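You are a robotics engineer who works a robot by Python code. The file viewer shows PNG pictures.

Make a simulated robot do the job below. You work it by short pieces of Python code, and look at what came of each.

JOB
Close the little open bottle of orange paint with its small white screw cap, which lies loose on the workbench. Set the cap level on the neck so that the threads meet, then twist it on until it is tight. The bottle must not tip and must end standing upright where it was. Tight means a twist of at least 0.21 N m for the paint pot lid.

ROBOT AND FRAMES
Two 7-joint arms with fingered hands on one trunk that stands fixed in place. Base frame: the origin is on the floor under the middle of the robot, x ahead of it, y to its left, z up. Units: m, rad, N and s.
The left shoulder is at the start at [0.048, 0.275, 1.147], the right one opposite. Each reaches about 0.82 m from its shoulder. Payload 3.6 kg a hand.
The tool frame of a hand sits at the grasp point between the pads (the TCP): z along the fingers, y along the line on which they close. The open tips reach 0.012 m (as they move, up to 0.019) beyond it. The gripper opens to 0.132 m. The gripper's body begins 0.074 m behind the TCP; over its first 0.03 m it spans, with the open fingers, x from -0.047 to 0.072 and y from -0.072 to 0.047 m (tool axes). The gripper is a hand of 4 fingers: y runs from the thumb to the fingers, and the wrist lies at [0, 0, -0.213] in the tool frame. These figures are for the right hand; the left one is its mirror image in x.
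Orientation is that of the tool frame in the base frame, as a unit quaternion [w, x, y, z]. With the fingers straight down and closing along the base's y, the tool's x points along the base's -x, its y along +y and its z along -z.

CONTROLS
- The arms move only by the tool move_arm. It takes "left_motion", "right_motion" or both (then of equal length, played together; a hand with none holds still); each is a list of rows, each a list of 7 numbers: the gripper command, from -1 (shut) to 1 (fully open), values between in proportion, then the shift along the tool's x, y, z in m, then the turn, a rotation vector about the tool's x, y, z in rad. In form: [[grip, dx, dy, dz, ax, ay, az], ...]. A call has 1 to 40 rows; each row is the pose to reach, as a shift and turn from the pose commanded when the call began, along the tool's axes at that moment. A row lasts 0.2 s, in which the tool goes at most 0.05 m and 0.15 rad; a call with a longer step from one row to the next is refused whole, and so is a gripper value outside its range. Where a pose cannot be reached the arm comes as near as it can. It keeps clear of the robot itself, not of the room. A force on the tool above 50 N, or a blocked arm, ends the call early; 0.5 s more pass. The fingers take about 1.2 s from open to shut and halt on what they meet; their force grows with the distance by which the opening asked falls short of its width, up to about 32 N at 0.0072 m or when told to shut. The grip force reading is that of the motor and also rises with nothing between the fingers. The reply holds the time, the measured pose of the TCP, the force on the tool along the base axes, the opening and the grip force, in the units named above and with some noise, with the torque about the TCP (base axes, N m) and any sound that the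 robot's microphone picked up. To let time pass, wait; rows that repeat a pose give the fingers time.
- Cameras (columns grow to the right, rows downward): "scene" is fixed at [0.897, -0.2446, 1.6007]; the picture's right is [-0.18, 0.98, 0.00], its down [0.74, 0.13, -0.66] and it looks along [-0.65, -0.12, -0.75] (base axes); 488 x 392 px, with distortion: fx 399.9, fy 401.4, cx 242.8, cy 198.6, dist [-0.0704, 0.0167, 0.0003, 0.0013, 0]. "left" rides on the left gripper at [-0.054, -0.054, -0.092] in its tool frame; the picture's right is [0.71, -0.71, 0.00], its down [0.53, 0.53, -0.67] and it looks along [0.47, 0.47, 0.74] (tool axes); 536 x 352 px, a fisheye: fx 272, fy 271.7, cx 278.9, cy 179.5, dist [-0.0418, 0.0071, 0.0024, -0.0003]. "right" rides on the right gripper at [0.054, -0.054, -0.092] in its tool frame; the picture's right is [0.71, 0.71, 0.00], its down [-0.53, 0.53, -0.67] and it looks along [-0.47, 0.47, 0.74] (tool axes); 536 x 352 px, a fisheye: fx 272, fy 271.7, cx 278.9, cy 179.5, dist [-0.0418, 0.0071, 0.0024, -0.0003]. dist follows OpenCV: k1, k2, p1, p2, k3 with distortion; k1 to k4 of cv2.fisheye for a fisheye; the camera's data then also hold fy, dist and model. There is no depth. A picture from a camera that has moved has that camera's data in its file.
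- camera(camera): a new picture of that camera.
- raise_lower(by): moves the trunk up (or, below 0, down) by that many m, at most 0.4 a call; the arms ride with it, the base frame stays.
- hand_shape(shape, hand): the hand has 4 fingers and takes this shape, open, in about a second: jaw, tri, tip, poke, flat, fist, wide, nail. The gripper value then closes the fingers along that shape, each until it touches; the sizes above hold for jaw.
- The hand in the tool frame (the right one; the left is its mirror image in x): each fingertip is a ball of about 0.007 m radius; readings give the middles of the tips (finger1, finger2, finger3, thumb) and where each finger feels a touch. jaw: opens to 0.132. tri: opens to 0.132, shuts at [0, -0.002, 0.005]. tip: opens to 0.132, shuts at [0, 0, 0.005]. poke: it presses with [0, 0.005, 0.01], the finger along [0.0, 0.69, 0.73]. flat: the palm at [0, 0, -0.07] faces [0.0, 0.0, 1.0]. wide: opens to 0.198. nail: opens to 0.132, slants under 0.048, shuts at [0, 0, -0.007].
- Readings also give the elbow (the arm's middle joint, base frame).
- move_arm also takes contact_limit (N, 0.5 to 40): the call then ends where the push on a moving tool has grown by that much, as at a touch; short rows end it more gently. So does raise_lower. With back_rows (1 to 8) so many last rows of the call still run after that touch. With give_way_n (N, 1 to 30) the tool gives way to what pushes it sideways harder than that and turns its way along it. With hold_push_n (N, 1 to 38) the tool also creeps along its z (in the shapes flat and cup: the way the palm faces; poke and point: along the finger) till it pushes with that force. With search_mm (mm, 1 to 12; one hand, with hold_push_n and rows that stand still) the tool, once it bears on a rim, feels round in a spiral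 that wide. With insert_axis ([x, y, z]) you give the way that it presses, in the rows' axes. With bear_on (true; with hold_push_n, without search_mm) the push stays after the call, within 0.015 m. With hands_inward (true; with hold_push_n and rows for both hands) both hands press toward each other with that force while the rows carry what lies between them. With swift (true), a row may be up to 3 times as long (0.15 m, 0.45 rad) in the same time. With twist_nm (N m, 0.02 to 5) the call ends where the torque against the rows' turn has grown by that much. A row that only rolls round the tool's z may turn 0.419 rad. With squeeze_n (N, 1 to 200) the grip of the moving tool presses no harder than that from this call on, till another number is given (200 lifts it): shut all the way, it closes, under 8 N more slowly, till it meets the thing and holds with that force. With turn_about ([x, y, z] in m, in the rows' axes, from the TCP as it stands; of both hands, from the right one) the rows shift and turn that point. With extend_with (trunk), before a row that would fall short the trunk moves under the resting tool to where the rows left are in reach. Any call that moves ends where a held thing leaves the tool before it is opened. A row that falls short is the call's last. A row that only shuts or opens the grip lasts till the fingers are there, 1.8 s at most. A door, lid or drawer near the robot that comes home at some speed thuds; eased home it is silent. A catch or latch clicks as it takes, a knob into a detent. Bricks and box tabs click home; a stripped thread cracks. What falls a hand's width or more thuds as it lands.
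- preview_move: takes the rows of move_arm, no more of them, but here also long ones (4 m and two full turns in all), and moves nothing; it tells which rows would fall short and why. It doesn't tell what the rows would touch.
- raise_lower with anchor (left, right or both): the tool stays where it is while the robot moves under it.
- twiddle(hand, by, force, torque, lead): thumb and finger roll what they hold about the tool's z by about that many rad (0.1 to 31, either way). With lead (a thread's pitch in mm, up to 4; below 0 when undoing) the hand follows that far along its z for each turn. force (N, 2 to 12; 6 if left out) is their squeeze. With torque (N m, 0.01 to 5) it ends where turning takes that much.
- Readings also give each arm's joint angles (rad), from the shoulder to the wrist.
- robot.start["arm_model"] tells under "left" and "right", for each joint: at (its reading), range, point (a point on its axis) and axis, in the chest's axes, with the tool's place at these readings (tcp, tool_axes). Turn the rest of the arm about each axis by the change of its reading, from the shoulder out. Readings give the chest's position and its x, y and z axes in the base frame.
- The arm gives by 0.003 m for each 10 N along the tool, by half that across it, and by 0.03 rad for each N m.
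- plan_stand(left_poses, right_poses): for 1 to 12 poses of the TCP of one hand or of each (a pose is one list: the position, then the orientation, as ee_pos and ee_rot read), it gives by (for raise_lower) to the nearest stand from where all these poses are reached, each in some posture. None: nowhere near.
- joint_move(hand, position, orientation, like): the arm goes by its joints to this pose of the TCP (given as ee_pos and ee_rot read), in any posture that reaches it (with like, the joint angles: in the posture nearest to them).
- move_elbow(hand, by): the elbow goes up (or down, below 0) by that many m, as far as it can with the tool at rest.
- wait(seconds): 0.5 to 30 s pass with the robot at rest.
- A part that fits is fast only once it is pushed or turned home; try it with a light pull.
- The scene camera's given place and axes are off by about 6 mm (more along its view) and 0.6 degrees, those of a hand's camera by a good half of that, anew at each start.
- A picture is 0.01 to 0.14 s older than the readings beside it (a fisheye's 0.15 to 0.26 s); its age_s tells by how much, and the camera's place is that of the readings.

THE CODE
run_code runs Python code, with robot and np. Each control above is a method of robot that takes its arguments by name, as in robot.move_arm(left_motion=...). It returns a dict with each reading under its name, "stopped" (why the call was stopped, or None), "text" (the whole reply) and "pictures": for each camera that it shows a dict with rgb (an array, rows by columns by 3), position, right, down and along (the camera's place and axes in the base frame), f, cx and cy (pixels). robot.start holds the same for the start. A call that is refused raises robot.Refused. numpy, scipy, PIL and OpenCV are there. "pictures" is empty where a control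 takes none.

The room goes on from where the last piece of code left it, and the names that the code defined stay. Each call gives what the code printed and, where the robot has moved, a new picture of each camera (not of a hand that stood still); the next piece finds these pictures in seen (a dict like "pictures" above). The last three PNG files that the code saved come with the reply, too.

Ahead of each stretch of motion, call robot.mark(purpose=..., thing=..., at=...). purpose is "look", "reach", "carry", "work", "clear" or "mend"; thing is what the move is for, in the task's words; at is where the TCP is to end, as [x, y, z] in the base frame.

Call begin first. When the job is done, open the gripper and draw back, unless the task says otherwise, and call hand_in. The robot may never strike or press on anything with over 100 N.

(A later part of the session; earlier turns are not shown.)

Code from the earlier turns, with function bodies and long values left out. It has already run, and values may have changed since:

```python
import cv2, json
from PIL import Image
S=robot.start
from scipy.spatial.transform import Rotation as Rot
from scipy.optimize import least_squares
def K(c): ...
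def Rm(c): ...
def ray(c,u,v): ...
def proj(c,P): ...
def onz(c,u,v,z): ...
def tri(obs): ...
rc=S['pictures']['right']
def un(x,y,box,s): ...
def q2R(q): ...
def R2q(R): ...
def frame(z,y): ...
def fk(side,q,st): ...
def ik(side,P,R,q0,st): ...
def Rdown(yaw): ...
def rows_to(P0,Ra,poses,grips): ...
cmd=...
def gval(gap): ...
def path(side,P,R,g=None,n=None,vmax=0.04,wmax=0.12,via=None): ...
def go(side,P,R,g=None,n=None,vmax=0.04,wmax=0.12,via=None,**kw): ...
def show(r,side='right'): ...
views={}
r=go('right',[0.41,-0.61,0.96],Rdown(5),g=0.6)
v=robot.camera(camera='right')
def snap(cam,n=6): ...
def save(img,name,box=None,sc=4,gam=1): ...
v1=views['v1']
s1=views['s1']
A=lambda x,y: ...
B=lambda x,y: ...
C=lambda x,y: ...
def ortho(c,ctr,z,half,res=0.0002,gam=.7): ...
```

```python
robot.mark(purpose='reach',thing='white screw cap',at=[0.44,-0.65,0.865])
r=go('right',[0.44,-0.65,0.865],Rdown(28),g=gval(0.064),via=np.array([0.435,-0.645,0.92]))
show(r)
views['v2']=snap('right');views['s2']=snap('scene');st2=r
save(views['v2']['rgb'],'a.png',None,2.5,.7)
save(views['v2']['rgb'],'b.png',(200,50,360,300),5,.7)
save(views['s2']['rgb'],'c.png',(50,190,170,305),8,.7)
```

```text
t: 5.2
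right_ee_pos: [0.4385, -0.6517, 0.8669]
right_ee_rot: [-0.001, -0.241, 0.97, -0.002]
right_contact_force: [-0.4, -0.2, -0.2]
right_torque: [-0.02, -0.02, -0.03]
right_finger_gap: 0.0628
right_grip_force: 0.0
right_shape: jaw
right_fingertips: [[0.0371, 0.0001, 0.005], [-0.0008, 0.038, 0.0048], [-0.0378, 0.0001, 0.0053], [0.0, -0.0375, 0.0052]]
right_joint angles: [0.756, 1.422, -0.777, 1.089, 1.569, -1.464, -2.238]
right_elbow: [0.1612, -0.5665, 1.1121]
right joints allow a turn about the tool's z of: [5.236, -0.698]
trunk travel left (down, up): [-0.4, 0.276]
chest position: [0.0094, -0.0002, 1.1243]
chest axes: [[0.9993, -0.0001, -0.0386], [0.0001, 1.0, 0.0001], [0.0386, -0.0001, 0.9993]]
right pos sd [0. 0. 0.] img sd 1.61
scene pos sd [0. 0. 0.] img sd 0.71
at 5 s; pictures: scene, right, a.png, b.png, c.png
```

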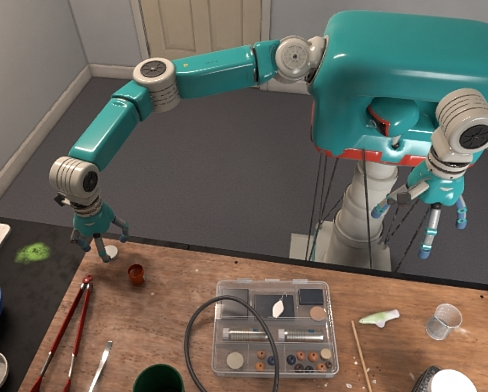

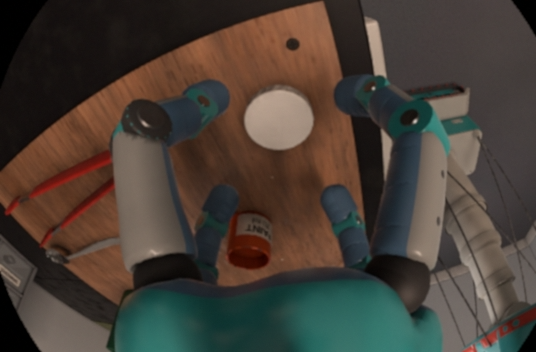

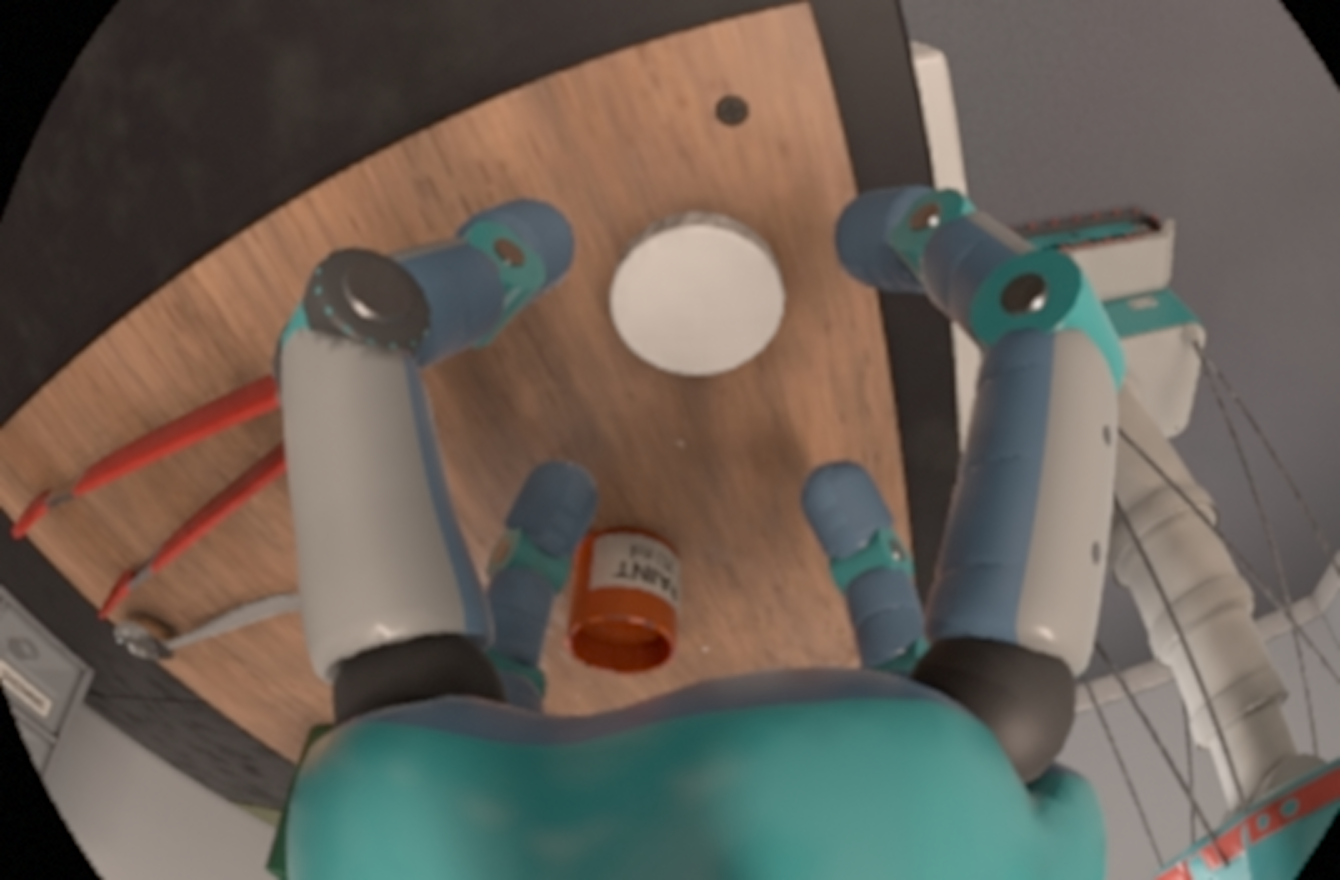

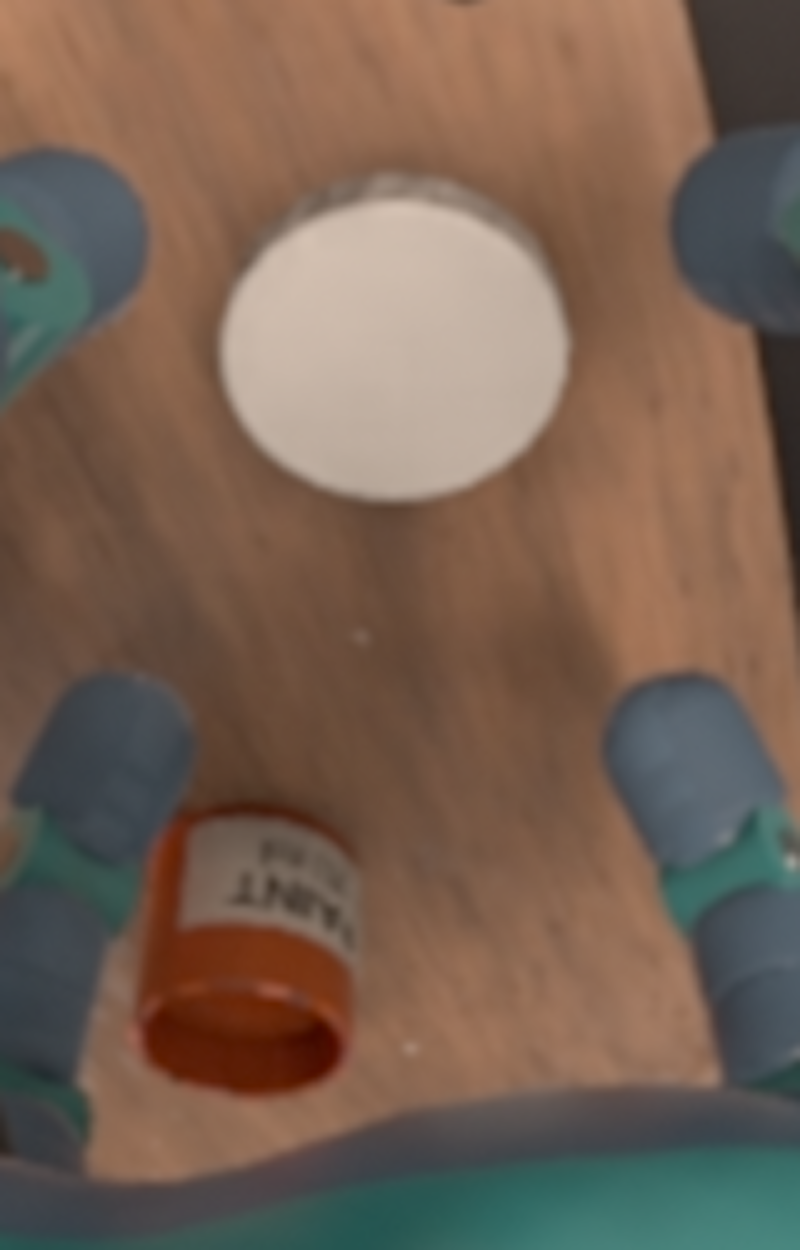

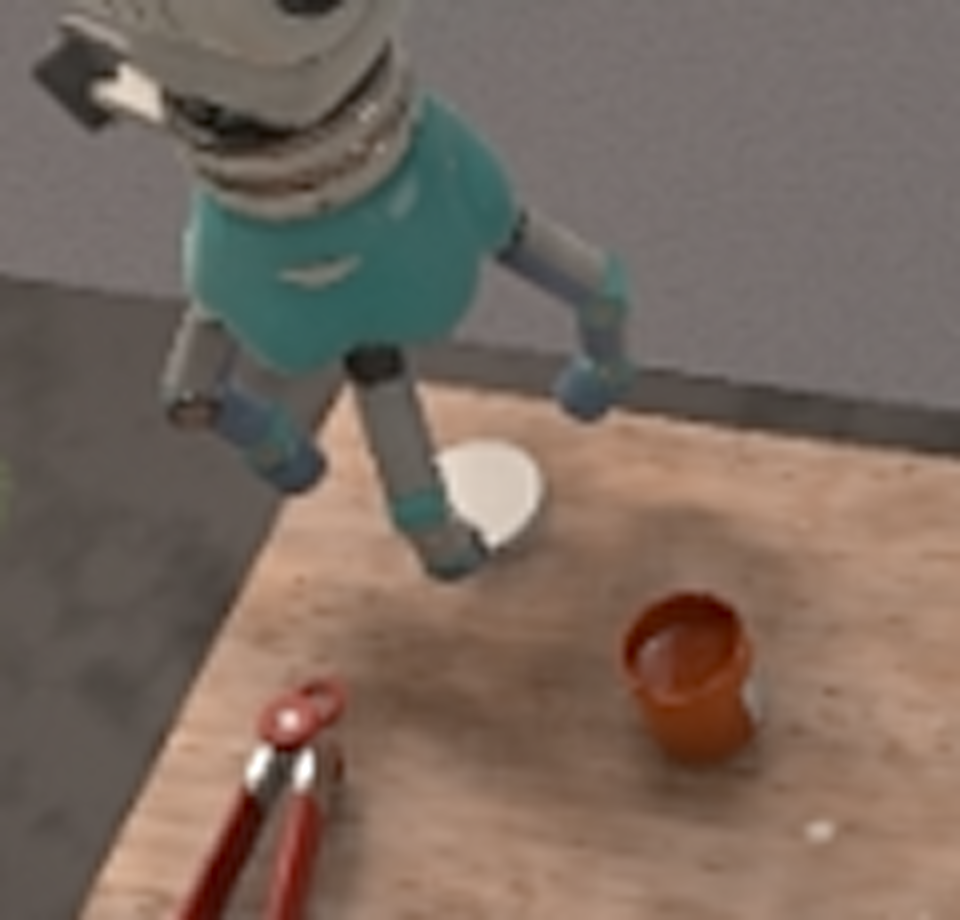

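```python
from scipy.ndimage import map_coordinates, gaussian_filter
v2=views['v2'];s2=views['s2']
save(v2['rgb'],'a.png',(235,75,325,160),12,.7)
save(v2['rgb'],'b.png',(215,200,290,280),13,.6)
def blob(c,u,v,rad,dark=False):
    g=c['rgb'].astype(float).mean(2)
    for it in range(3):
        Y,X=np.mgrid[int(v-rad-3):int(v+rad+4),int(u-rad-3):int(u+rad+4)]
        d=np.hypot(X-u,Y-v);G=g[Y,X];bg=np.median(G[(d>rad)&(d<rad+2.5)])
        w=(bg-G) if dark else (G-bg);w=np.where(d<=rad,w,0);w=np.clip(w-0.25*w.max(),0,None)
        u,v=(w*X).sum()/w.sum(),(w*Y).sum()/w.sum()
    return u,v
def edge_pts(c,ctr,z,r,angs,fun,w=0.003):
    # strongest outward fall of fun(rgb) along radial lines around a level circle
    g=fun(c['rgb'].astype(float));out=[]
    rs=np.linspace(r-w,r+w,61)
    for a in angs:
        P=np.c_[ctr[0]+rs*np.cos(a),ctr[1]+rs*np.sin(a),np.full(61,z)];uv=proj(c,P)
        pr=map_coordinates(g,[uv[:,1],uv[:,0]],order=3);d=-np.gradient(gaussian_filter(pr,2))
        d=np.clip(d-0.5*d.max(),0,None);i=(d*np.arange(61)).sum()/max(d.sum(),1e-9)
        out.append([np.interp(i,np.arange(61),uv[:,0]),np.interp(i,np.arange(61),uv[:,1])])
    return np.array(out)
angs=np.linspace(0,2*np.pi,48,endpoint=False)
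capE={}
for k,uv in [('v1',un(379,595,(185,0),10)),('v2',un(395,348,(200,50),5)),('s1',un(290,266,(85,230),12))]:
    c=views[k];ctr=onz(c,*uv,0.82)
    E=edge_pts(c,ctr,0.82,0.0195,angs,lambda a:a[...,2],0.003 if k!='s1' else 0.005);capE[k]=E
    Pz=np.array([onz(c,*e,0.82) for e in E])
    f=least_squares(lambda p:np.hypot(Pz[:,0]-p[0],Pz[:,1]-p[1])-p[2],[*ctr[:2],.02]);print(k,f.x.round(4),f.fun.std().round(5))
pts={'screw':{'v1':blob(v1,*un(241,132,(185,0),10),6,True),'v2':blob(v2,*un(732,110,(0,0),2.5),9,True),'s1':blob(s1,*un(152,180,(85,230),12),3,True)},
 'dot1':{'v1':un(567,773,(210,120),12),'v2':blob(v2,*un(411,1047,(200,50),5),2.5),'s1':blob(s1,*un(810,767,(85,230),12),3)},
 'dot2':{'v0':blob(rc,*un(1098,520,(40,0),7),3),'v1':blob(v1,*un(864,481,(0,0),2.5),3),'s1':blob(s1,*un(1093,401,(60,220),8),3)},
 'dot3':{'v1':blob(v1,*un(609,257,(0,0),2.5),2.5),'v2':blob(v2,*un(361,636,(200,50),5),2.5)},
 'screw2':{'v0':blob(rc,*un(627,227,(0,0),2.5),3,True),'s1':blob(s1,*un(591,656,(0,0),2.5),3,True)}}
for n,o in pts.items(): print(n,tri([(views[k],*uv) for k,uv in o.items() if k[0]=='v' or len(o)==2]))
```

```text
v1 [ 0.4413 -0.6519  0.0205] 0.00012
v2 [ 0.4384 -0.6504  0.0203] 0.00012
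s1 [ 0.4365 -0.6474  0.0196] 0.00021
screw (array([ 0.41872192, -0.69228942,  0.81868964]), [array([ 0.2, -0.9]), array([-0.9,  1.2])])
dot1 (array([ 0.47434624, -0.55668742,  0.86197955]), [array([  6.9, -13.3]), array([-12.5,  13.6])])
dot2 (array([ 0.44875879, -0.43532367,  0.81319478]), [array([ 0. , -0.1]), array([-0.1,  0.1])])
dot3 (array([ 0.45800929, -0.60602926,  0.81529137]), [array([ 0.6, -0.9]), array([-1.2,  0.9])])
screw2 (array([ 0.41000353, -0.34954595,  0.8181877 ]), [array([1. , 0.5]), array([-0.8,  0.1])])
at 5 s; pictures: a.png, b.png
```

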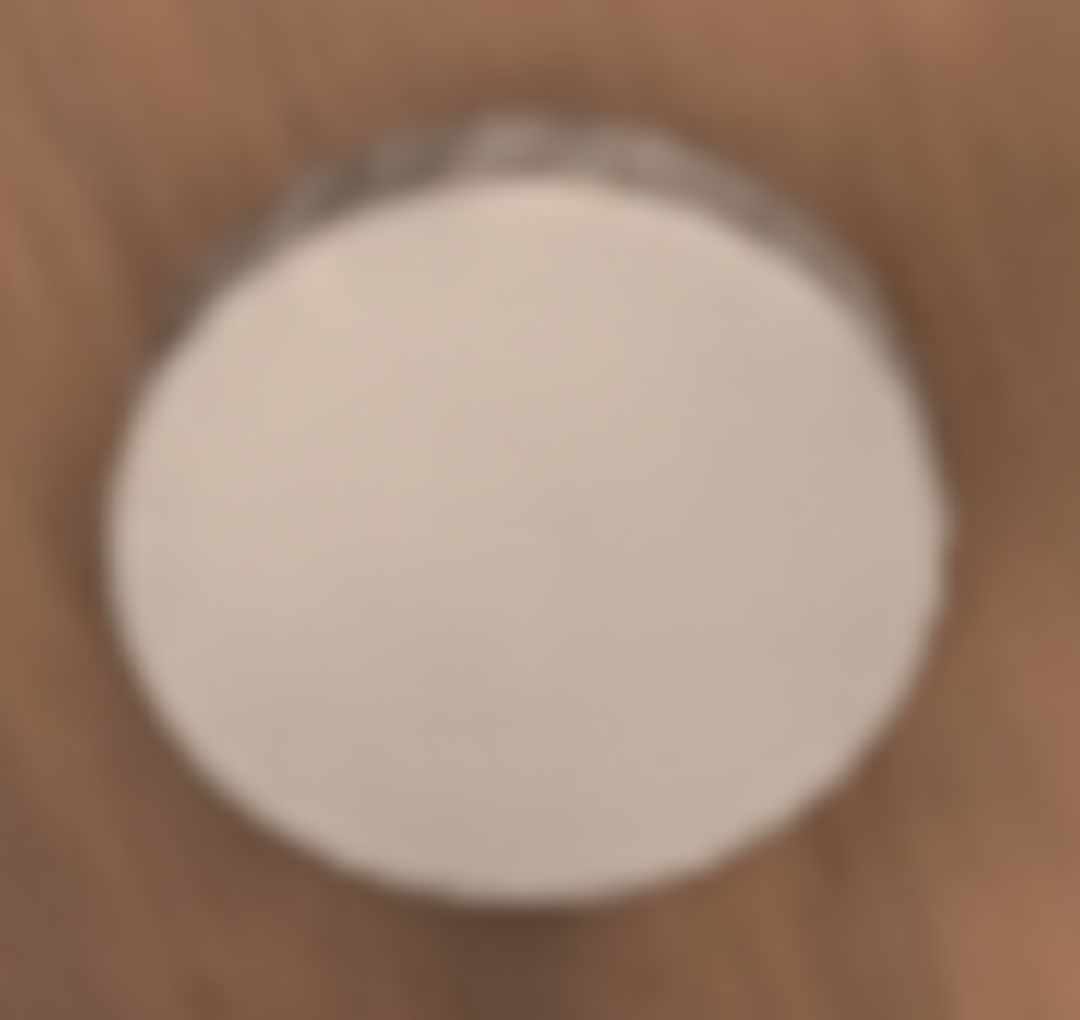

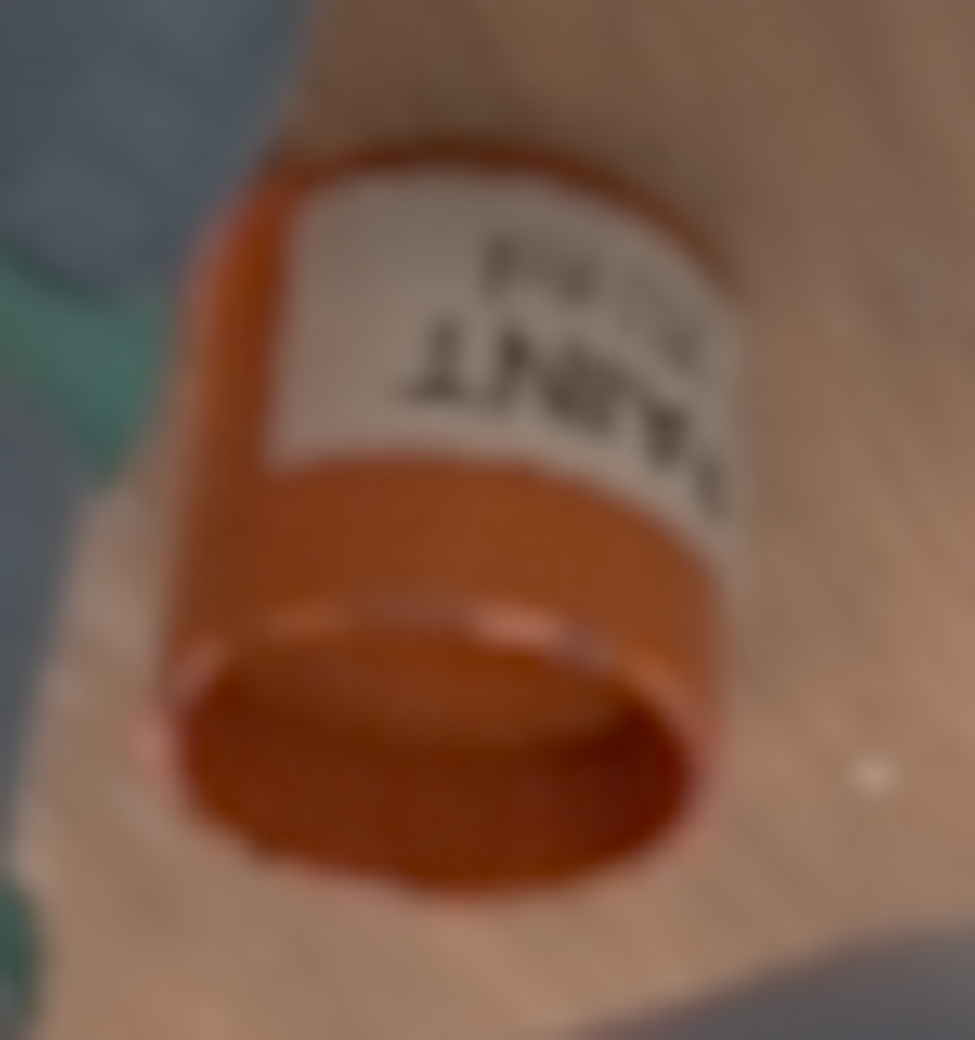

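```python
print(proj(v1,onz(v2,*pts['dot1']['v2'],0.814)))
pts['dot4']={'v2':pts['dot1'].pop('v2'),'v1':blob(v1,*un(756,296,(0,0),2.5),2.5)}
def corr(c,d):
    # d: shift (camera axes) and rotation vector (camera axes)
    R=Rm(c);o=dict(c);o['position']=c['position']+R@d[:3];R2=R@Rot.from_rotvec(d[3:6]).as_matrix()
    o['right'],o['down'],o['along']=R2.T;return o
def rays(c,uv):
    p=np.array(uv,float).reshape(-1,1,2)
    n=(cv2.fisheye.undistortPoints if c['model']=='fisheye' else cv2.undistortPoints)(p,K(c),np.array(c['dist'],float))[:,0]
    return np.c_[n,np.ones(len(n))]
def circ_res(c,uv,ctr,r):
    d=rays(c,uv)@Rm(c).T;P=c['position']+d*((ctr[2]-c['position'][2])/d[:,2])[:,None]
    a=np.arctan2(P[:,1]-ctr[1],P[:,0]-ctr[0])
    def at(a,r): return proj(c,np.c_[ctr[0]+r*np.cos(a),ctr[1]+r*np.sin(a),np.full(len(a),ctr[2])])
    p=at(a,r);t=at(a+1e-3,r)-p;t/=np.linalg.norm(t,axis=1)[:,None];e=np.array(uv)-p
    return e[:,0]*t[:,1]-e[:,1]*t[:,0]
Bv1=lambda L:np.array([un(x,y,(210,120),12) for x,y in L]);Bv2=lambda L:np.array([un(x,y,(215,200),13) for x,y in L]);Cs=lambda L:np.array([un(x,y,(85,230),12) for x,y in L])
rimE={'v1':Bv1([(252,590),(270,655),(320,715),(450,752),(570,725),(645,650),(655,590),(625,515),(540,455),(480,440),(400,440),(315,465),(268,520)]),
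      'v2':Bv2([(160,745),(205,660),(300,618),(410,607),(520,627),(585,655),(670,710),(706,785),(670,845),(560,890),(460,900),(300,872),(200,822)])}
capB={'v2':np.array([un(x,y,(235,75),12) for x,y in [(520,110),(620,120),(700,152),(790,208),(850,272),(400,138),(300,188),(220,248)]])}
botB={'v2':Bv2([(300,160),(380,143),(460,138),(560,158),(650,205),(710,262)])}
names=list(pts)
def build():
    global hv
    hv=[k for k in views if k[0]=='v']
    x0=np.r_[np.zeros(12),0.814, .44,-.651,.821,.02, .493,-.559,.847,.0165, np.zeros(6*len(hv)), np.concatenate([onz(views[list(pts[n])[0]],*list(pts[n].values())[0],.814)[:2] for n in names])]
    return x0
def cams(x):
    cs={k:corr(views[k],x[:6]+x[21+6*i:27+6*i]) for i,k in enumerate(hv)};cs['s1']=corr(s1,x[6:12]);return cs
extra=lambda x,cs:[]
def res(x):
    cs=cams(x);o=[x[:3]/0.002,x[3:6]/0.004,x[6:9]/0.005,x[9:12]/0.007]
    for i in range(len(hv)): o+=[x[21+6*i:24+6*i]/0.0005,x[24+6*i:27+6*i]/0.002]
    b=21+6*len(hv)
    for i,n in enumerate(names):
        for k,uv in pts[n].items(): o.append((proj(cs[k],[x[b+2*i],x[b+2*i+1],x[12]+(0.0005 if 'screw' in n else 0)])[0]-uv)/0.4)
    for k,E in capE.items(): o.append(circ_res(cs[k],E,x[13:16],x[16])/(1.0 if k[0]=='v' else 1.5))
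    for k,E in capB.items(): o.append(circ_res(cs[k],E,[x[13],x[14],x[12]],x[16])/0.8)
    for k,E in rimE.items(): o.append(circ_res(cs[k],E,x[17:20],x[20])/0.9)
    for k,E in botB.items(): o.append(circ_res(cs[k],E,[x[17],x[18],x[12]],x[20]+0.0006)/1.5)
    o.append((proj(cs['s1'],x[17:20])[0]-un(610,490,(85,230),12))/0.5)
    o+=extra(x,cs)
    return np.concatenate(o)
def solve():
    f=least_squares(res,build(),x_scale=0.001);x=f.x;sd=np.sqrt(np.diag(np.linalg.inv(f.jac.T@f.jac)))
    print('cost',2*f.cost,len(f.fun))
    for n,s in [('hand',slice(0,6)),('scene',slice(6,12)),('bench',slice(12,13)),('cap',slice(13,17)),('rim',slice(17,21))]: print(n,x[s].round(4),sd[s].round(4))
    return x
X=solve()
```

```text
[[294.47197731 176.87788362]]
cost 8918.226200429075 244
hand [-0.0066  0.0038  0.0031  0.0237  0.008  -0.0088] [0.0016 0.0018 0.0018 0.0032 0.0034 0.003 ]
scene [-0.0071  0.0015 -0.0003 -0.0029 -0.0031  0.0125] [0.0038 0.0039 0.0037 0.0044 0.004  0.0039]
bench [0.8174] [0.0023]
cap [ 0.4414 -0.6561  0.8247  0.0192] [0.0016 0.0016 0.0023 0.0001]
rim [ 0.4912 -0.5676  0.8478  0.0167] [0.0016 0.0016 0.0023 0.0002]
at 5 s; pictures: none, as the robot has not moved
```

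```python
pts.pop('dot4');names=list(pts)
X=solve()
# fingertip balls drawn into the picture, nominal (red) and fitted mount (green)
def overlay(c,cs,curves,box,sc,name,gam=.7):
    img=c['rgb'][box[1]:box[3],box[0]:box[2]].astype(np.float32)
    img=cv2.resize(img,None,fx=sc,fy=sc,interpolation=cv2.INTER_CUBIC);img=np.ascontiguousarray((255*(np.clip(img,0,255)/255)**gam).astype(np.uint8))
    for cc,P,col in curves:
        uv=(proj(cc,P)-box[:2]+.5)*sc-.5
        for p in uv: cv2.circle(img,(int(round(p[0])),int(round(p[1]))),1,col,-1)
    Image.fromarray(img).save(name)
def ball(c,P,r,n=60):
    d=P-c['position'];L=np.linalg.norm(d);d/=L;a=np.cross(d,[0,0,1.]);a/=np.linalg.norm(a);b=np.cross(d,a);t=np.linspace(0,2*np.pi,n)
    return P-d*r*r/L+r*np.sqrt(1-(r/L)**2)*(np.outer(np.cos(t),a)+np.outer(np.sin(t),b))
def circ(ctr,r,n=90):
    t=np.linspace(0,2*np.pi,n);return np.c_[ctr[0]+r*np.cos(t),ctr[1]+r*np.sin(t),np.full(n,ctr[2])]
Pt=np.array(st2['right_ee_pos']);Rt=q2R(st2['right_ee_rot']);print(st2['right_ee_rot'],(v2['position']-Pt)@Rt)
c2=cams(X)['v2'];cv=[]
for t in st2['right_fingertips']:
    P=Pt+Rt@np.array(t);cv+=[(v2,ball(v2,P,.007),(255,0,0)),(c2,ball(c2,P,.007),(0,255,0))]
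cv+=[(c2,circ(X[13:16],X[16]),(0,255,0)),(c2,circ([X[13],X[14],X[12]],X[16]),(0,255,0)),(c2,circ(X[17:20],X[20]),(0,255,0)),(c2,circ([X[17],X[18],X[12]],X[20]),(0,255,0))]
overlay(v2,None,cv,(170,60,400,280),5,'a.png')
```

```text
cost 20.852831613847616 240
hand [-0.0001 -0.0019 -0.001   0.0033  0.0019  0.0011] [0.0016 0.0018 0.0018 0.0033 0.0034 0.003 ]
scene [-0.0014  0.001  -0.0049 -0.0001 -0.0025  0.0076] [0.0038 0.0039 0.0038 0.0043 0.004  0.0039]
bench [0.8127] [0.0024]
cap [ 0.4376 -0.6535  0.8211  0.0201] [0.0016 0.0016 0.0023 0.0001]
rim [ 0.4906 -0.5624  0.848   0.0166] [0.0016 0.0016 0.0023 0.0002]
[-0.001, -0.241, 0.97, -0.002] [ 0.05503505 -0.05436821 -0.09225601]
at 5 s; pictures: a.png
```

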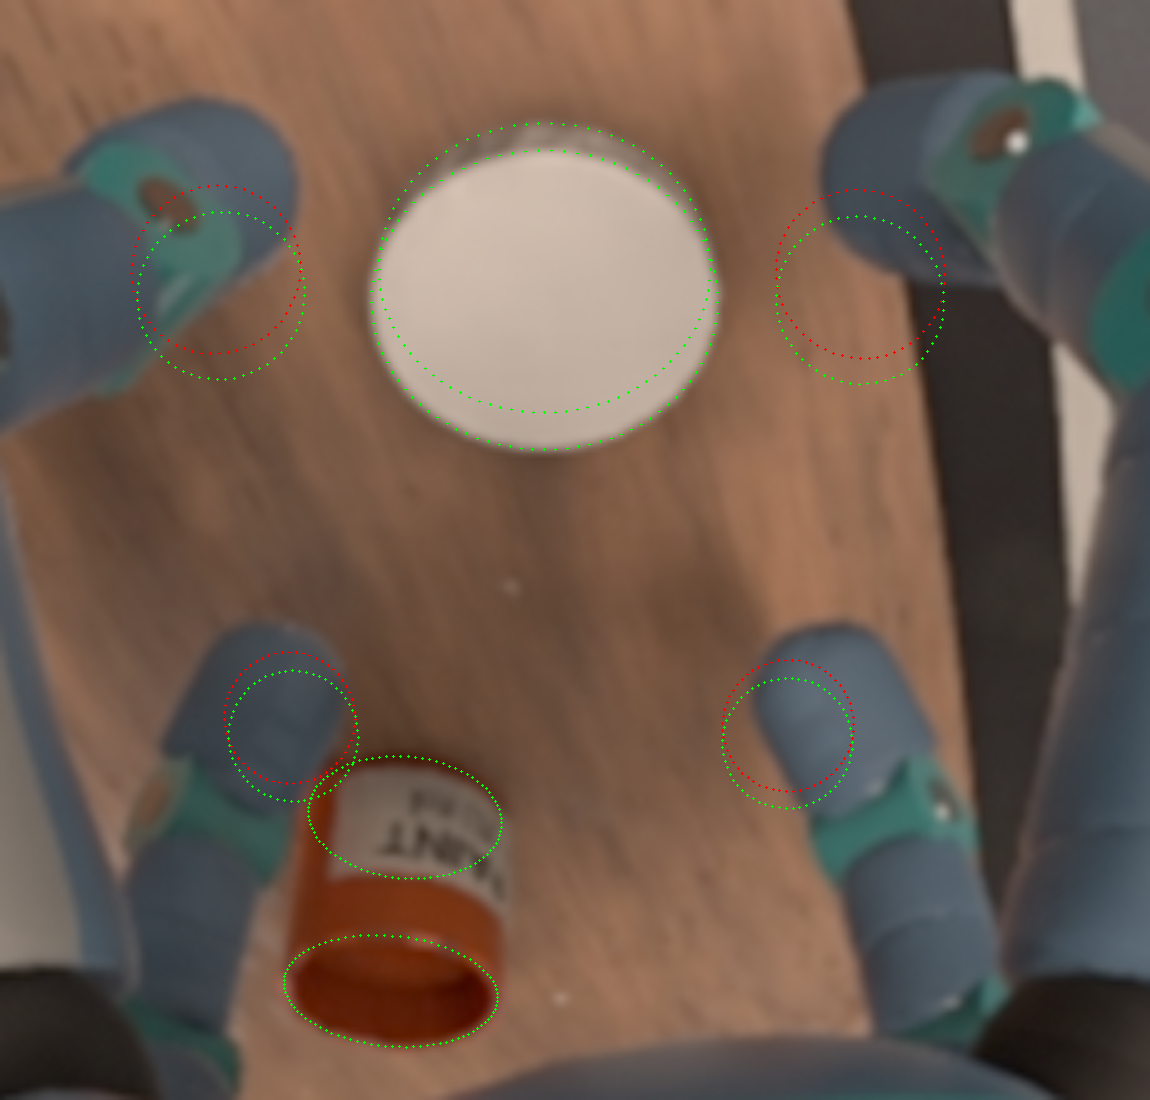

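```python
Rc_t=Rt.T@Rm(v2); 
Rc_t=np.array([[0.7071,0.7071,0],[-0.5257,0.5257,-0.6688],[-0.4729,0.4729,0.7435]]).T
print((Rt.T@Rm(v2)).T.round(4), (q2R(S['right_ee_rot']).T@Rm(rc)).T.round(4), (rc['position']-S['right_ee_pos'])@q2R(S['right_ee_rot']))
def toolcam(c):
    o=dict(c);o['position']=np.array([0.0543,-0.0543,-0.092]);o['right'],o['down'],o['along']=Rc_t.T;return o
for k,rad,nm in [('v0',0.0729,'a.png'),('v1',0.0592,'b.png'),('v2',0.038,'c.png')]:
    c=toolcam(views[k]);cv=[(c,ball(c,np.array([rad*a,rad*b,0.005]),.007),(255,0,0)) for a,b in [(1,0),(0,1),(-1,0),(0,-1)]]
    overlay(views[k],None,cv,(100,20,460,260),4,nm)
```

```text
[[ 0.7078  0.7064 -0.0012]
 [-0.527   0.5269 -0.6669]
 [-0.4705  0.4726  0.7452]] [[ 7.077e-01  7.065e-01  2.000e-04]
 [-5.260e-01  5.270e-01 -6.676e-01]
 [-4.717e-01  4.724e-01  7.446e-01]] [ 0.0536     -0.05381469 -0.09270781]
at 5 s; pictures: a.png, b.png, c.png
```

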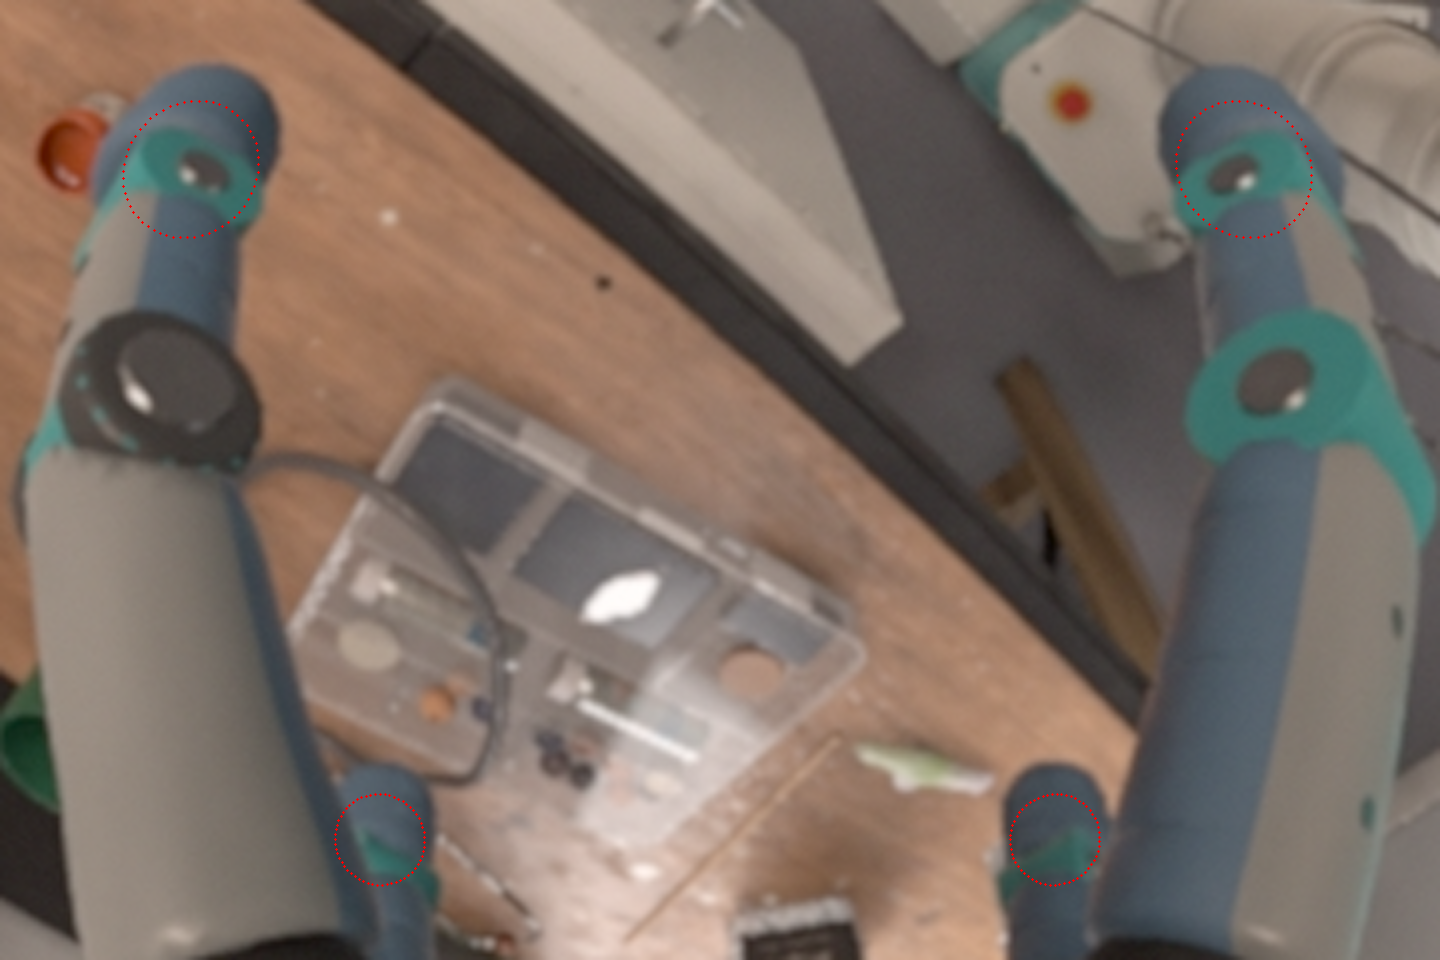

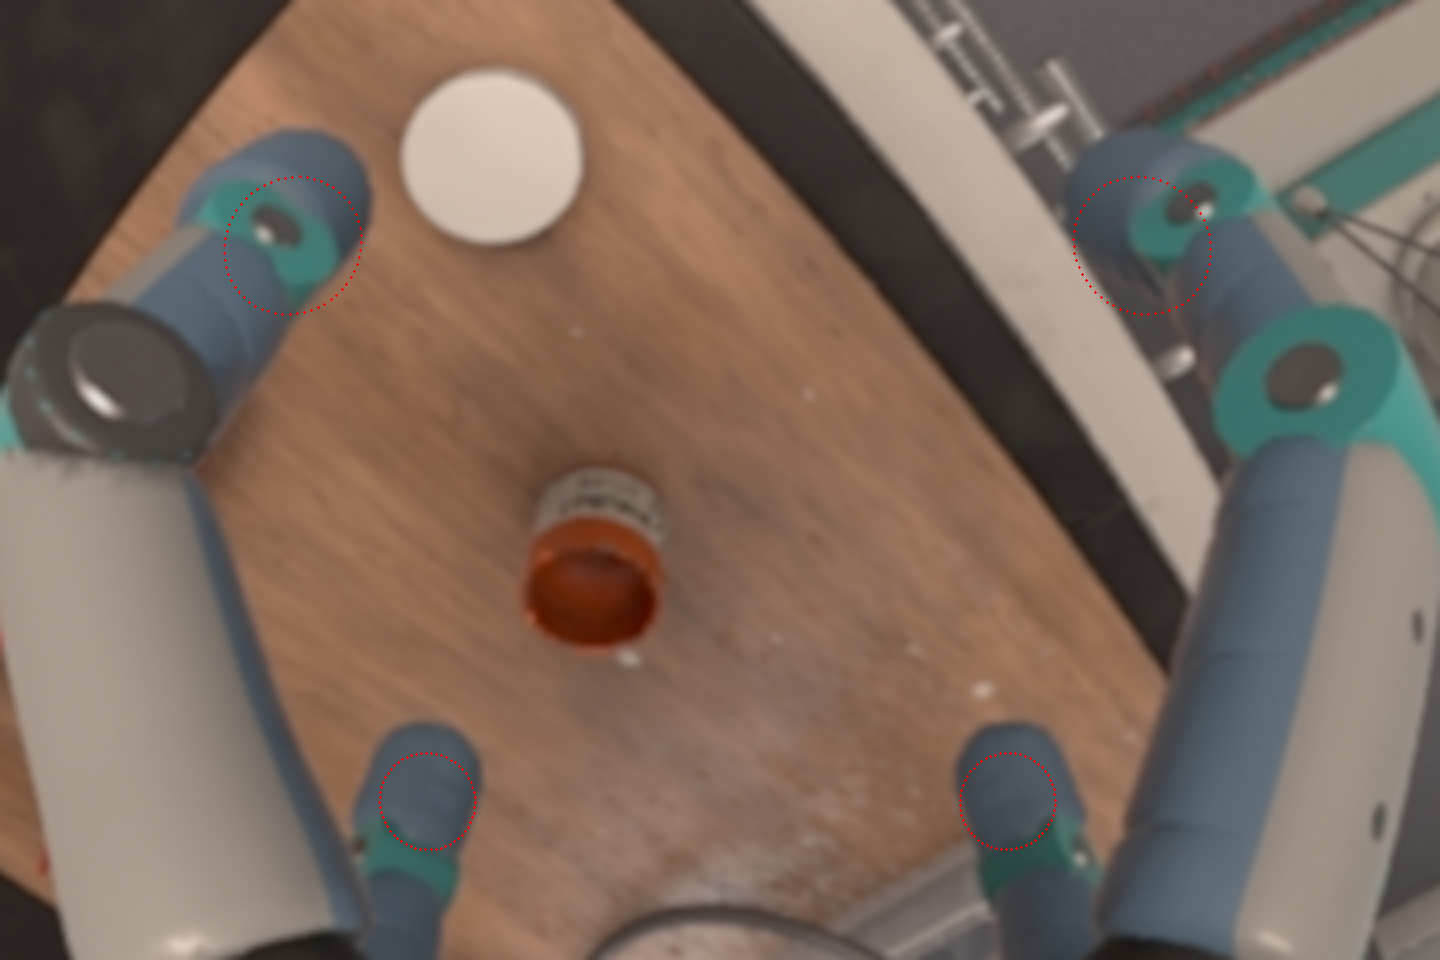

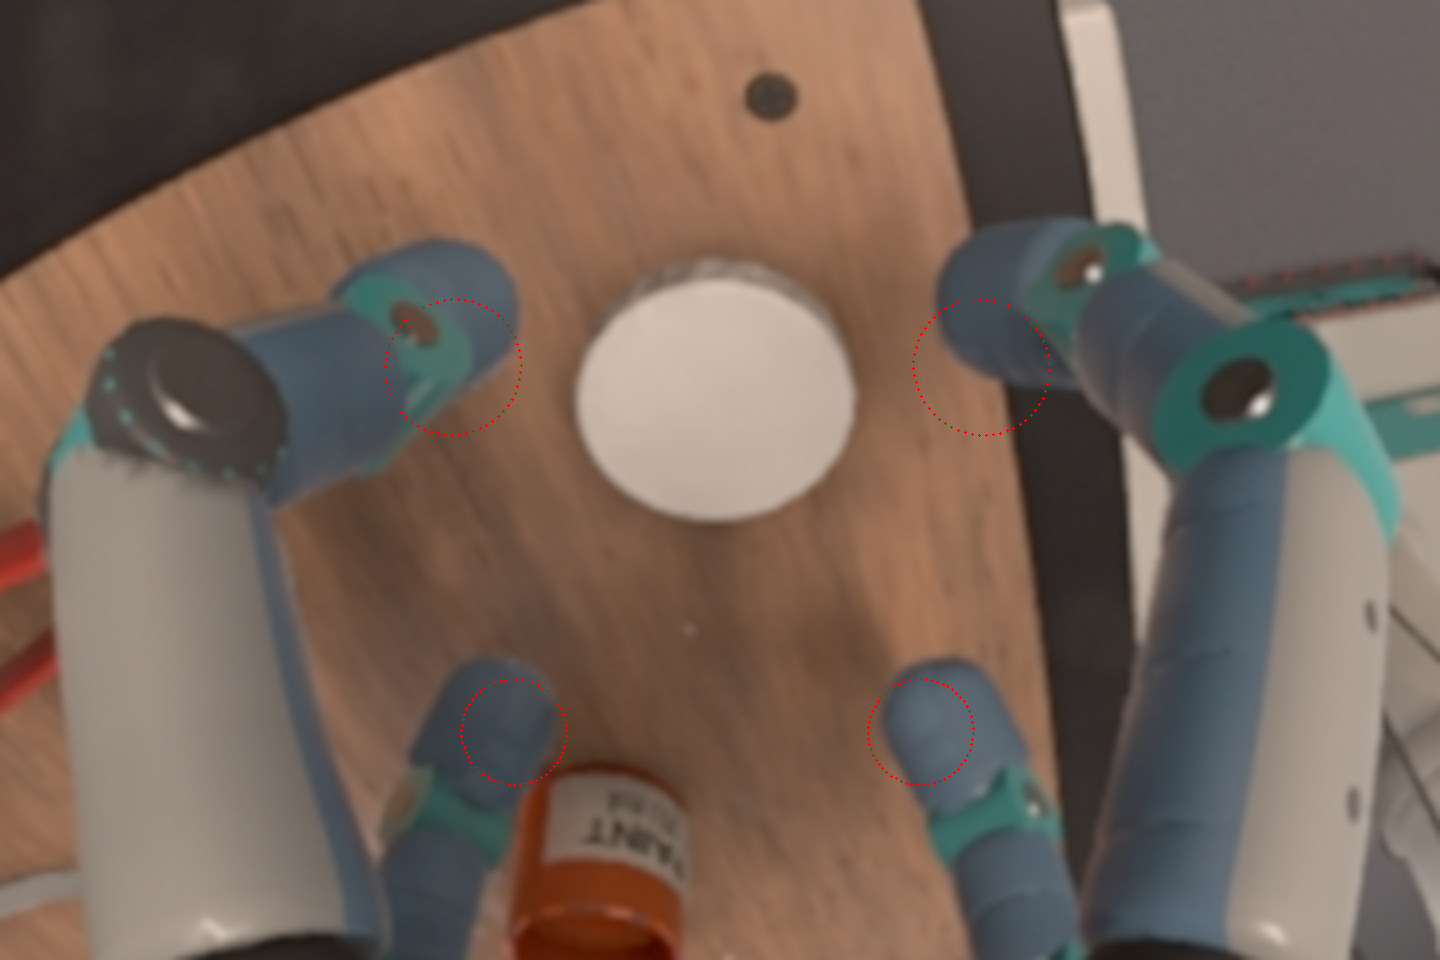

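```python
robot.mark(purpose='reach',thing='white screw cap',at=[0.438,-0.652,0.827])
zs=list(np.r_[np.linspace(0.005,0.030,6),0.030+np.arange(1,13)*0.0014])
g0=cmd['right'][2];g1=gval(0.050)
rows=[[float(g0+(g1-g0)*min(1,(i+1)/5)),0,0,float(z),0,0,0] for i,z in enumerate(zs)]
r=robot.move_arm(right_motion=rows,contact_limit=2.5)
show(r);st3=r
views['v3']=snap('right')
save(views['v3']['rgb'],'a.png',(170,60,400,280),5,.7)
```

```text
t: 7.8
right_ee_pos: [0.4392, -0.6512, 0.8336]
right_ee_rot: [-0.001, -0.24, 0.971, -0.002]
right_contact_force: [0.5, 0.5, 2.2]
right_torque: [0.04, -0.05, -0.03]
right_finger_gap: 0.0504
right_grip_force: 0.1
right_shape: jaw
right_fingertips: [[0.0322, 0.0003, 0.005], [-0.0004, 0.0311, 0.0048], [-0.0314, 0.0005, 0.0052], [0.0, -0.0319, 0.0046]]
right_touch: [-, [-0.0001, 0.0311, 0.013], [-0.0307, 0.0007, 0.0132], -]
right_joint angles: [0.717, 1.377, -0.782, 1.056, 1.552, -1.405, -2.248]
right_elbow: [0.1636, -0.5678, 1.0935]
right joints allow a turn about the tool's z of: [5.236, -0.698]
trunk travel left (down, up): [-0.401, 0.275]
chest position: [0.0093, -0.0, 1.1243]
chest axes: [[0.9993, 0.0, -0.0385], [0.0, 1.0, -0.0001], [0.0385, 0.0001, 0.9993]]
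stopped in row 10 (right hand): the force on the tool changed by as much as was asked; the commanded pose now lies on the row's line, as far along as the tool got
right pos sd [0. 0. 0.] img sd 2.1
at 8 s; pictures: scene, right, a.png
```

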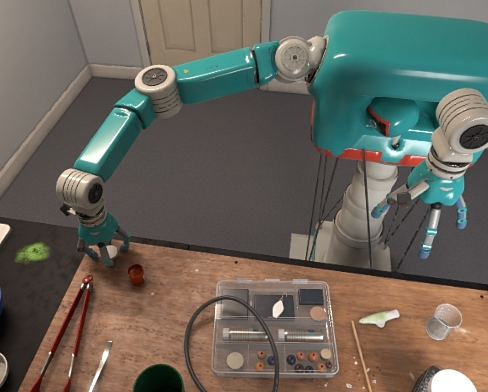

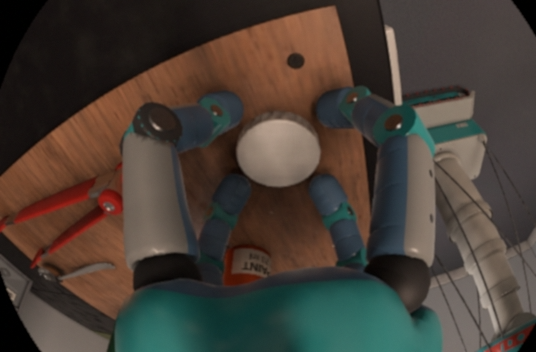

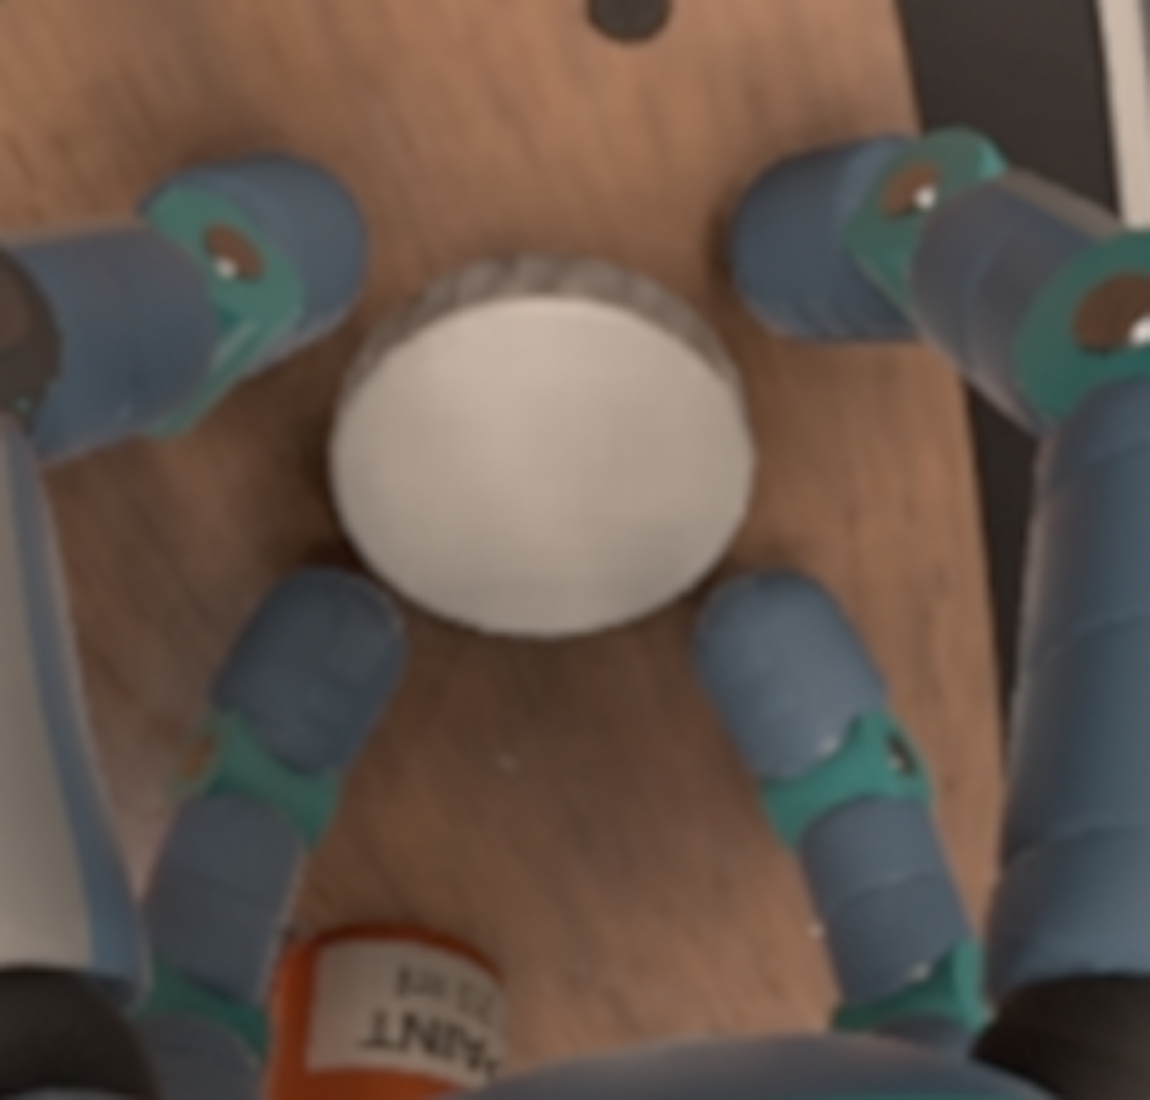

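```python
v3=views['v3']
U=lambda L,box,s:np.array([un(x,y,box,s) for x,y in L])
capE['v3']=edge_pts(v3,onz(v3,*un(542,460,(170,60),5),0.8205),0.8205,0.0198,angs,lambda a:a[...,2],0.002)
capB['v3']=U([(540,254),(610,262),(670,290),(715,335),(470,262),(410,295),(365,345)],(170,60),5)
pts['screw']['v3']=blob(v3,295.5,60.5,11,True);pts['dot3']['v3']=blob(v3,*un(506,762,(170,60),5),2.5)
# tip outlines: order finger1(+x), finger2(+y), finger3(-x), thumb(-y)
tipO={'v3':(0.0317,[U([(790,160),(750,195),(731,250),(745,300),(785,332)],(170,60),5),U([(698,650),(712,600),(760,571),(805,578)],(170,60),5),U([(285,580),(335,567),(385,590),(404,640)],(170,60),5),U([(270,155),(325,170),(360,210),(366,255),(345,305)],(170,60),5)]),
 'v2':(0.038,[U([(985,228),(950,255),(937,300),(950,345),(985,373)],(100,20),4),U([(883,715),(900,675),(940,657),(975,666)],(100,20),4),U([(465,668),(505,657),(542,675),(558,715)],(100,20),4),U([(440,238),(485,250),(513,282),(518,320),(500,358)],(100,20),4)]),
 'v1':(0.0592,[U([(1140,128),(1090,145),(1066,185),(1070,230)],(100,20),4),U([(954,775),(972,735),(1010,720),(1048,733)],(100,20),4),U([(390,733),(428,721),(466,738),(482,780)],(100,20),4),U([(300,129),(347,145),(370,190),(362,235)],(100,20),4)]),
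 'v0':(0.0729,[U([(1235,66),(1185,85),(1162,125),(1168,170)],(100,20),4),U([(1005,810),(1020,775),(1055,762),(1088,776)],(100,20),4),U([(350,775),(385,763),(420,777),(434,812)],(100,20),4),U([(215,63),(260,85),(280,125),(272,170)],(100,20),4)])}
Rc_t=np.array([[0.7071,0.7071,0],[-0.5265,0.5265,-0.6675],[-0.472,0.472,0.7446]]).T
tc=toolcam(v3);tc['position']=np.array([0.054,-0.054,-0.0925])
def tipres(d,rb):
    c=corr(tc,d);o=[]
    for k,(rad,Ls) in tipO.items():
        for (a,b),L in zip([(1,0),(0,1),(-1,0),(0,-1)],Ls):
            D=rays(c,L)@Rm(c).T;D/=np.linalg.norm(D,axis=1)[:,None];w=np.array([rad*a,rad*b,0.005])-c['position']
            o.append((np.linalg.norm(np.cross(D,w),axis=1)-rb)/np.linalg.norm(w)*272)
    return np.concatenate(o)
f=least_squares(lambda p:np.r_[tipres(p[:6],p[6]),p[3:6]/0.01],np.r_[np.zeros(6),.008],x_scale=.001);print(f.x.round(4),f.fun.std(),'shift in tool axes',(Rm(tc)@f.x[:3]).round(4))
d_tip=f.x
def res(x):
    cs=cams(x);o=[x[:3]/0.005,x[3:6]/0.006,x[6:9]/0.008,x[9:12]/0.01]
    for i in range(len(hv)): o+=[x[21+6*i:24+6*i]/0.0005,x[24+6*i:27+6*i]/0.002]
    b=21+6*len(hv)
    for i,n in enumerate(names):
        for k,uv in pts[n].items(): o.append((proj(cs[k],[x[b+2*i],x[b+2*i+1],x[12]+(0.0005 if 'screw' in n else 0)])[0]-uv)/0.4)
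    for k,E in capE.items(): o.append(circ_res(cs[k],E,x[13:16],x[16])/(1.0 if k[0]=='v' else 1.5))
    for k,E in capB.items(): o.append(circ_res(cs[k],E,[x[13],x[14],x[12]],x[16])/0.8)
    for k,E in rimE.items(): o.append(circ_res(cs[k],E,x[17:20],x[20])/0.9)
    for k,E in botB.items(): o.append(circ_res(cs[k],E,[x[17],x[18],x[12]],x[20]+0.0006)/1.5)
    o.append((proj(cs['s1'],x[17:20])[0]-un(610,490,(85,230),12))/0.5)
    o+=extra(x,cs)
    return np.concatenate(o)
extra=lambda x,cs:[[(x[12]-0.8205)/0.0005]]
X=solve()
extra=lambda x,cs:[[(x[12]-0.8205)/0.0005],tipres(x[:6],d_tip[6])/1.5]
X=solve()
c=corr(tc,X[:6]);cv=[(c,ball(c,np.array([.0317*a,.0317*b,0.005]),d_tip[6]),(255,0,0)) for a,b in [(1,0),(0,1),(-1,0),(0,-1)]]
c3=cams(X)['v3'];cv+=[(c3,circ(X[13:16],X[16]),(0,255,0)),(c3,circ([X[13],X[14],X[12]],X[16]),(0,255,0)),(c3,circ([X[17],X[18],X[12]],X[20]),(0,255,0))]
overlay(v3,None,cv,(170,60,400,280),5,'a.png')
```

```text
[-0.0005  0.0072 -0.0004  0.0192  0.001   0.001   0.0071] 2.197905852809103 shift in tool axes [-0.0039  0.0033 -0.0052]
cost 40.50601770144044 306
hand [ 0.0002  0.0007 -0.0084 -0.0024  0.0019  0.0014] [0.0025 0.0019 0.0021 0.0042 0.0046 0.0038]
scene [-0.0008 -0.0013 -0.0125  0.0035 -0.003   0.009 ] [0.0054 0.0058 0.0049 0.0063 0.0057 0.0046]
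bench [0.8204] [0.0005]
cap [ 0.4368 -0.6546  0.8284  0.0201] [0.0024 0.0023 0.0006 0.0001]
rim [ 0.4899 -0.5632  0.8557  0.0167] [0.0023 0.0021 0.0007 0.0002]
cost 218.76549187314038 374
hand [-0.001   0.0053 -0.0008  0.0029  0.0046  0.0036] [0.0004 0.0004 0.0004 0.003  0.0032 0.0021]
scene [-0.002  -0.0001 -0.0068  0.0004  0.0006  0.008 ] [0.0052 0.0057 0.0045 0.0062 0.0055 0.004 ]
bench [0.8199] [0.0004]
cap [ 0.4398 -0.6487  0.8278  0.0197] [0.0004 0.0004 0.0005 0.0001]
rim [ 0.4922 -0.5587  0.8544  0.0164] [0.0006 0.0007 0.0006 0.0002]
at 8 s; pictures: a.png
```

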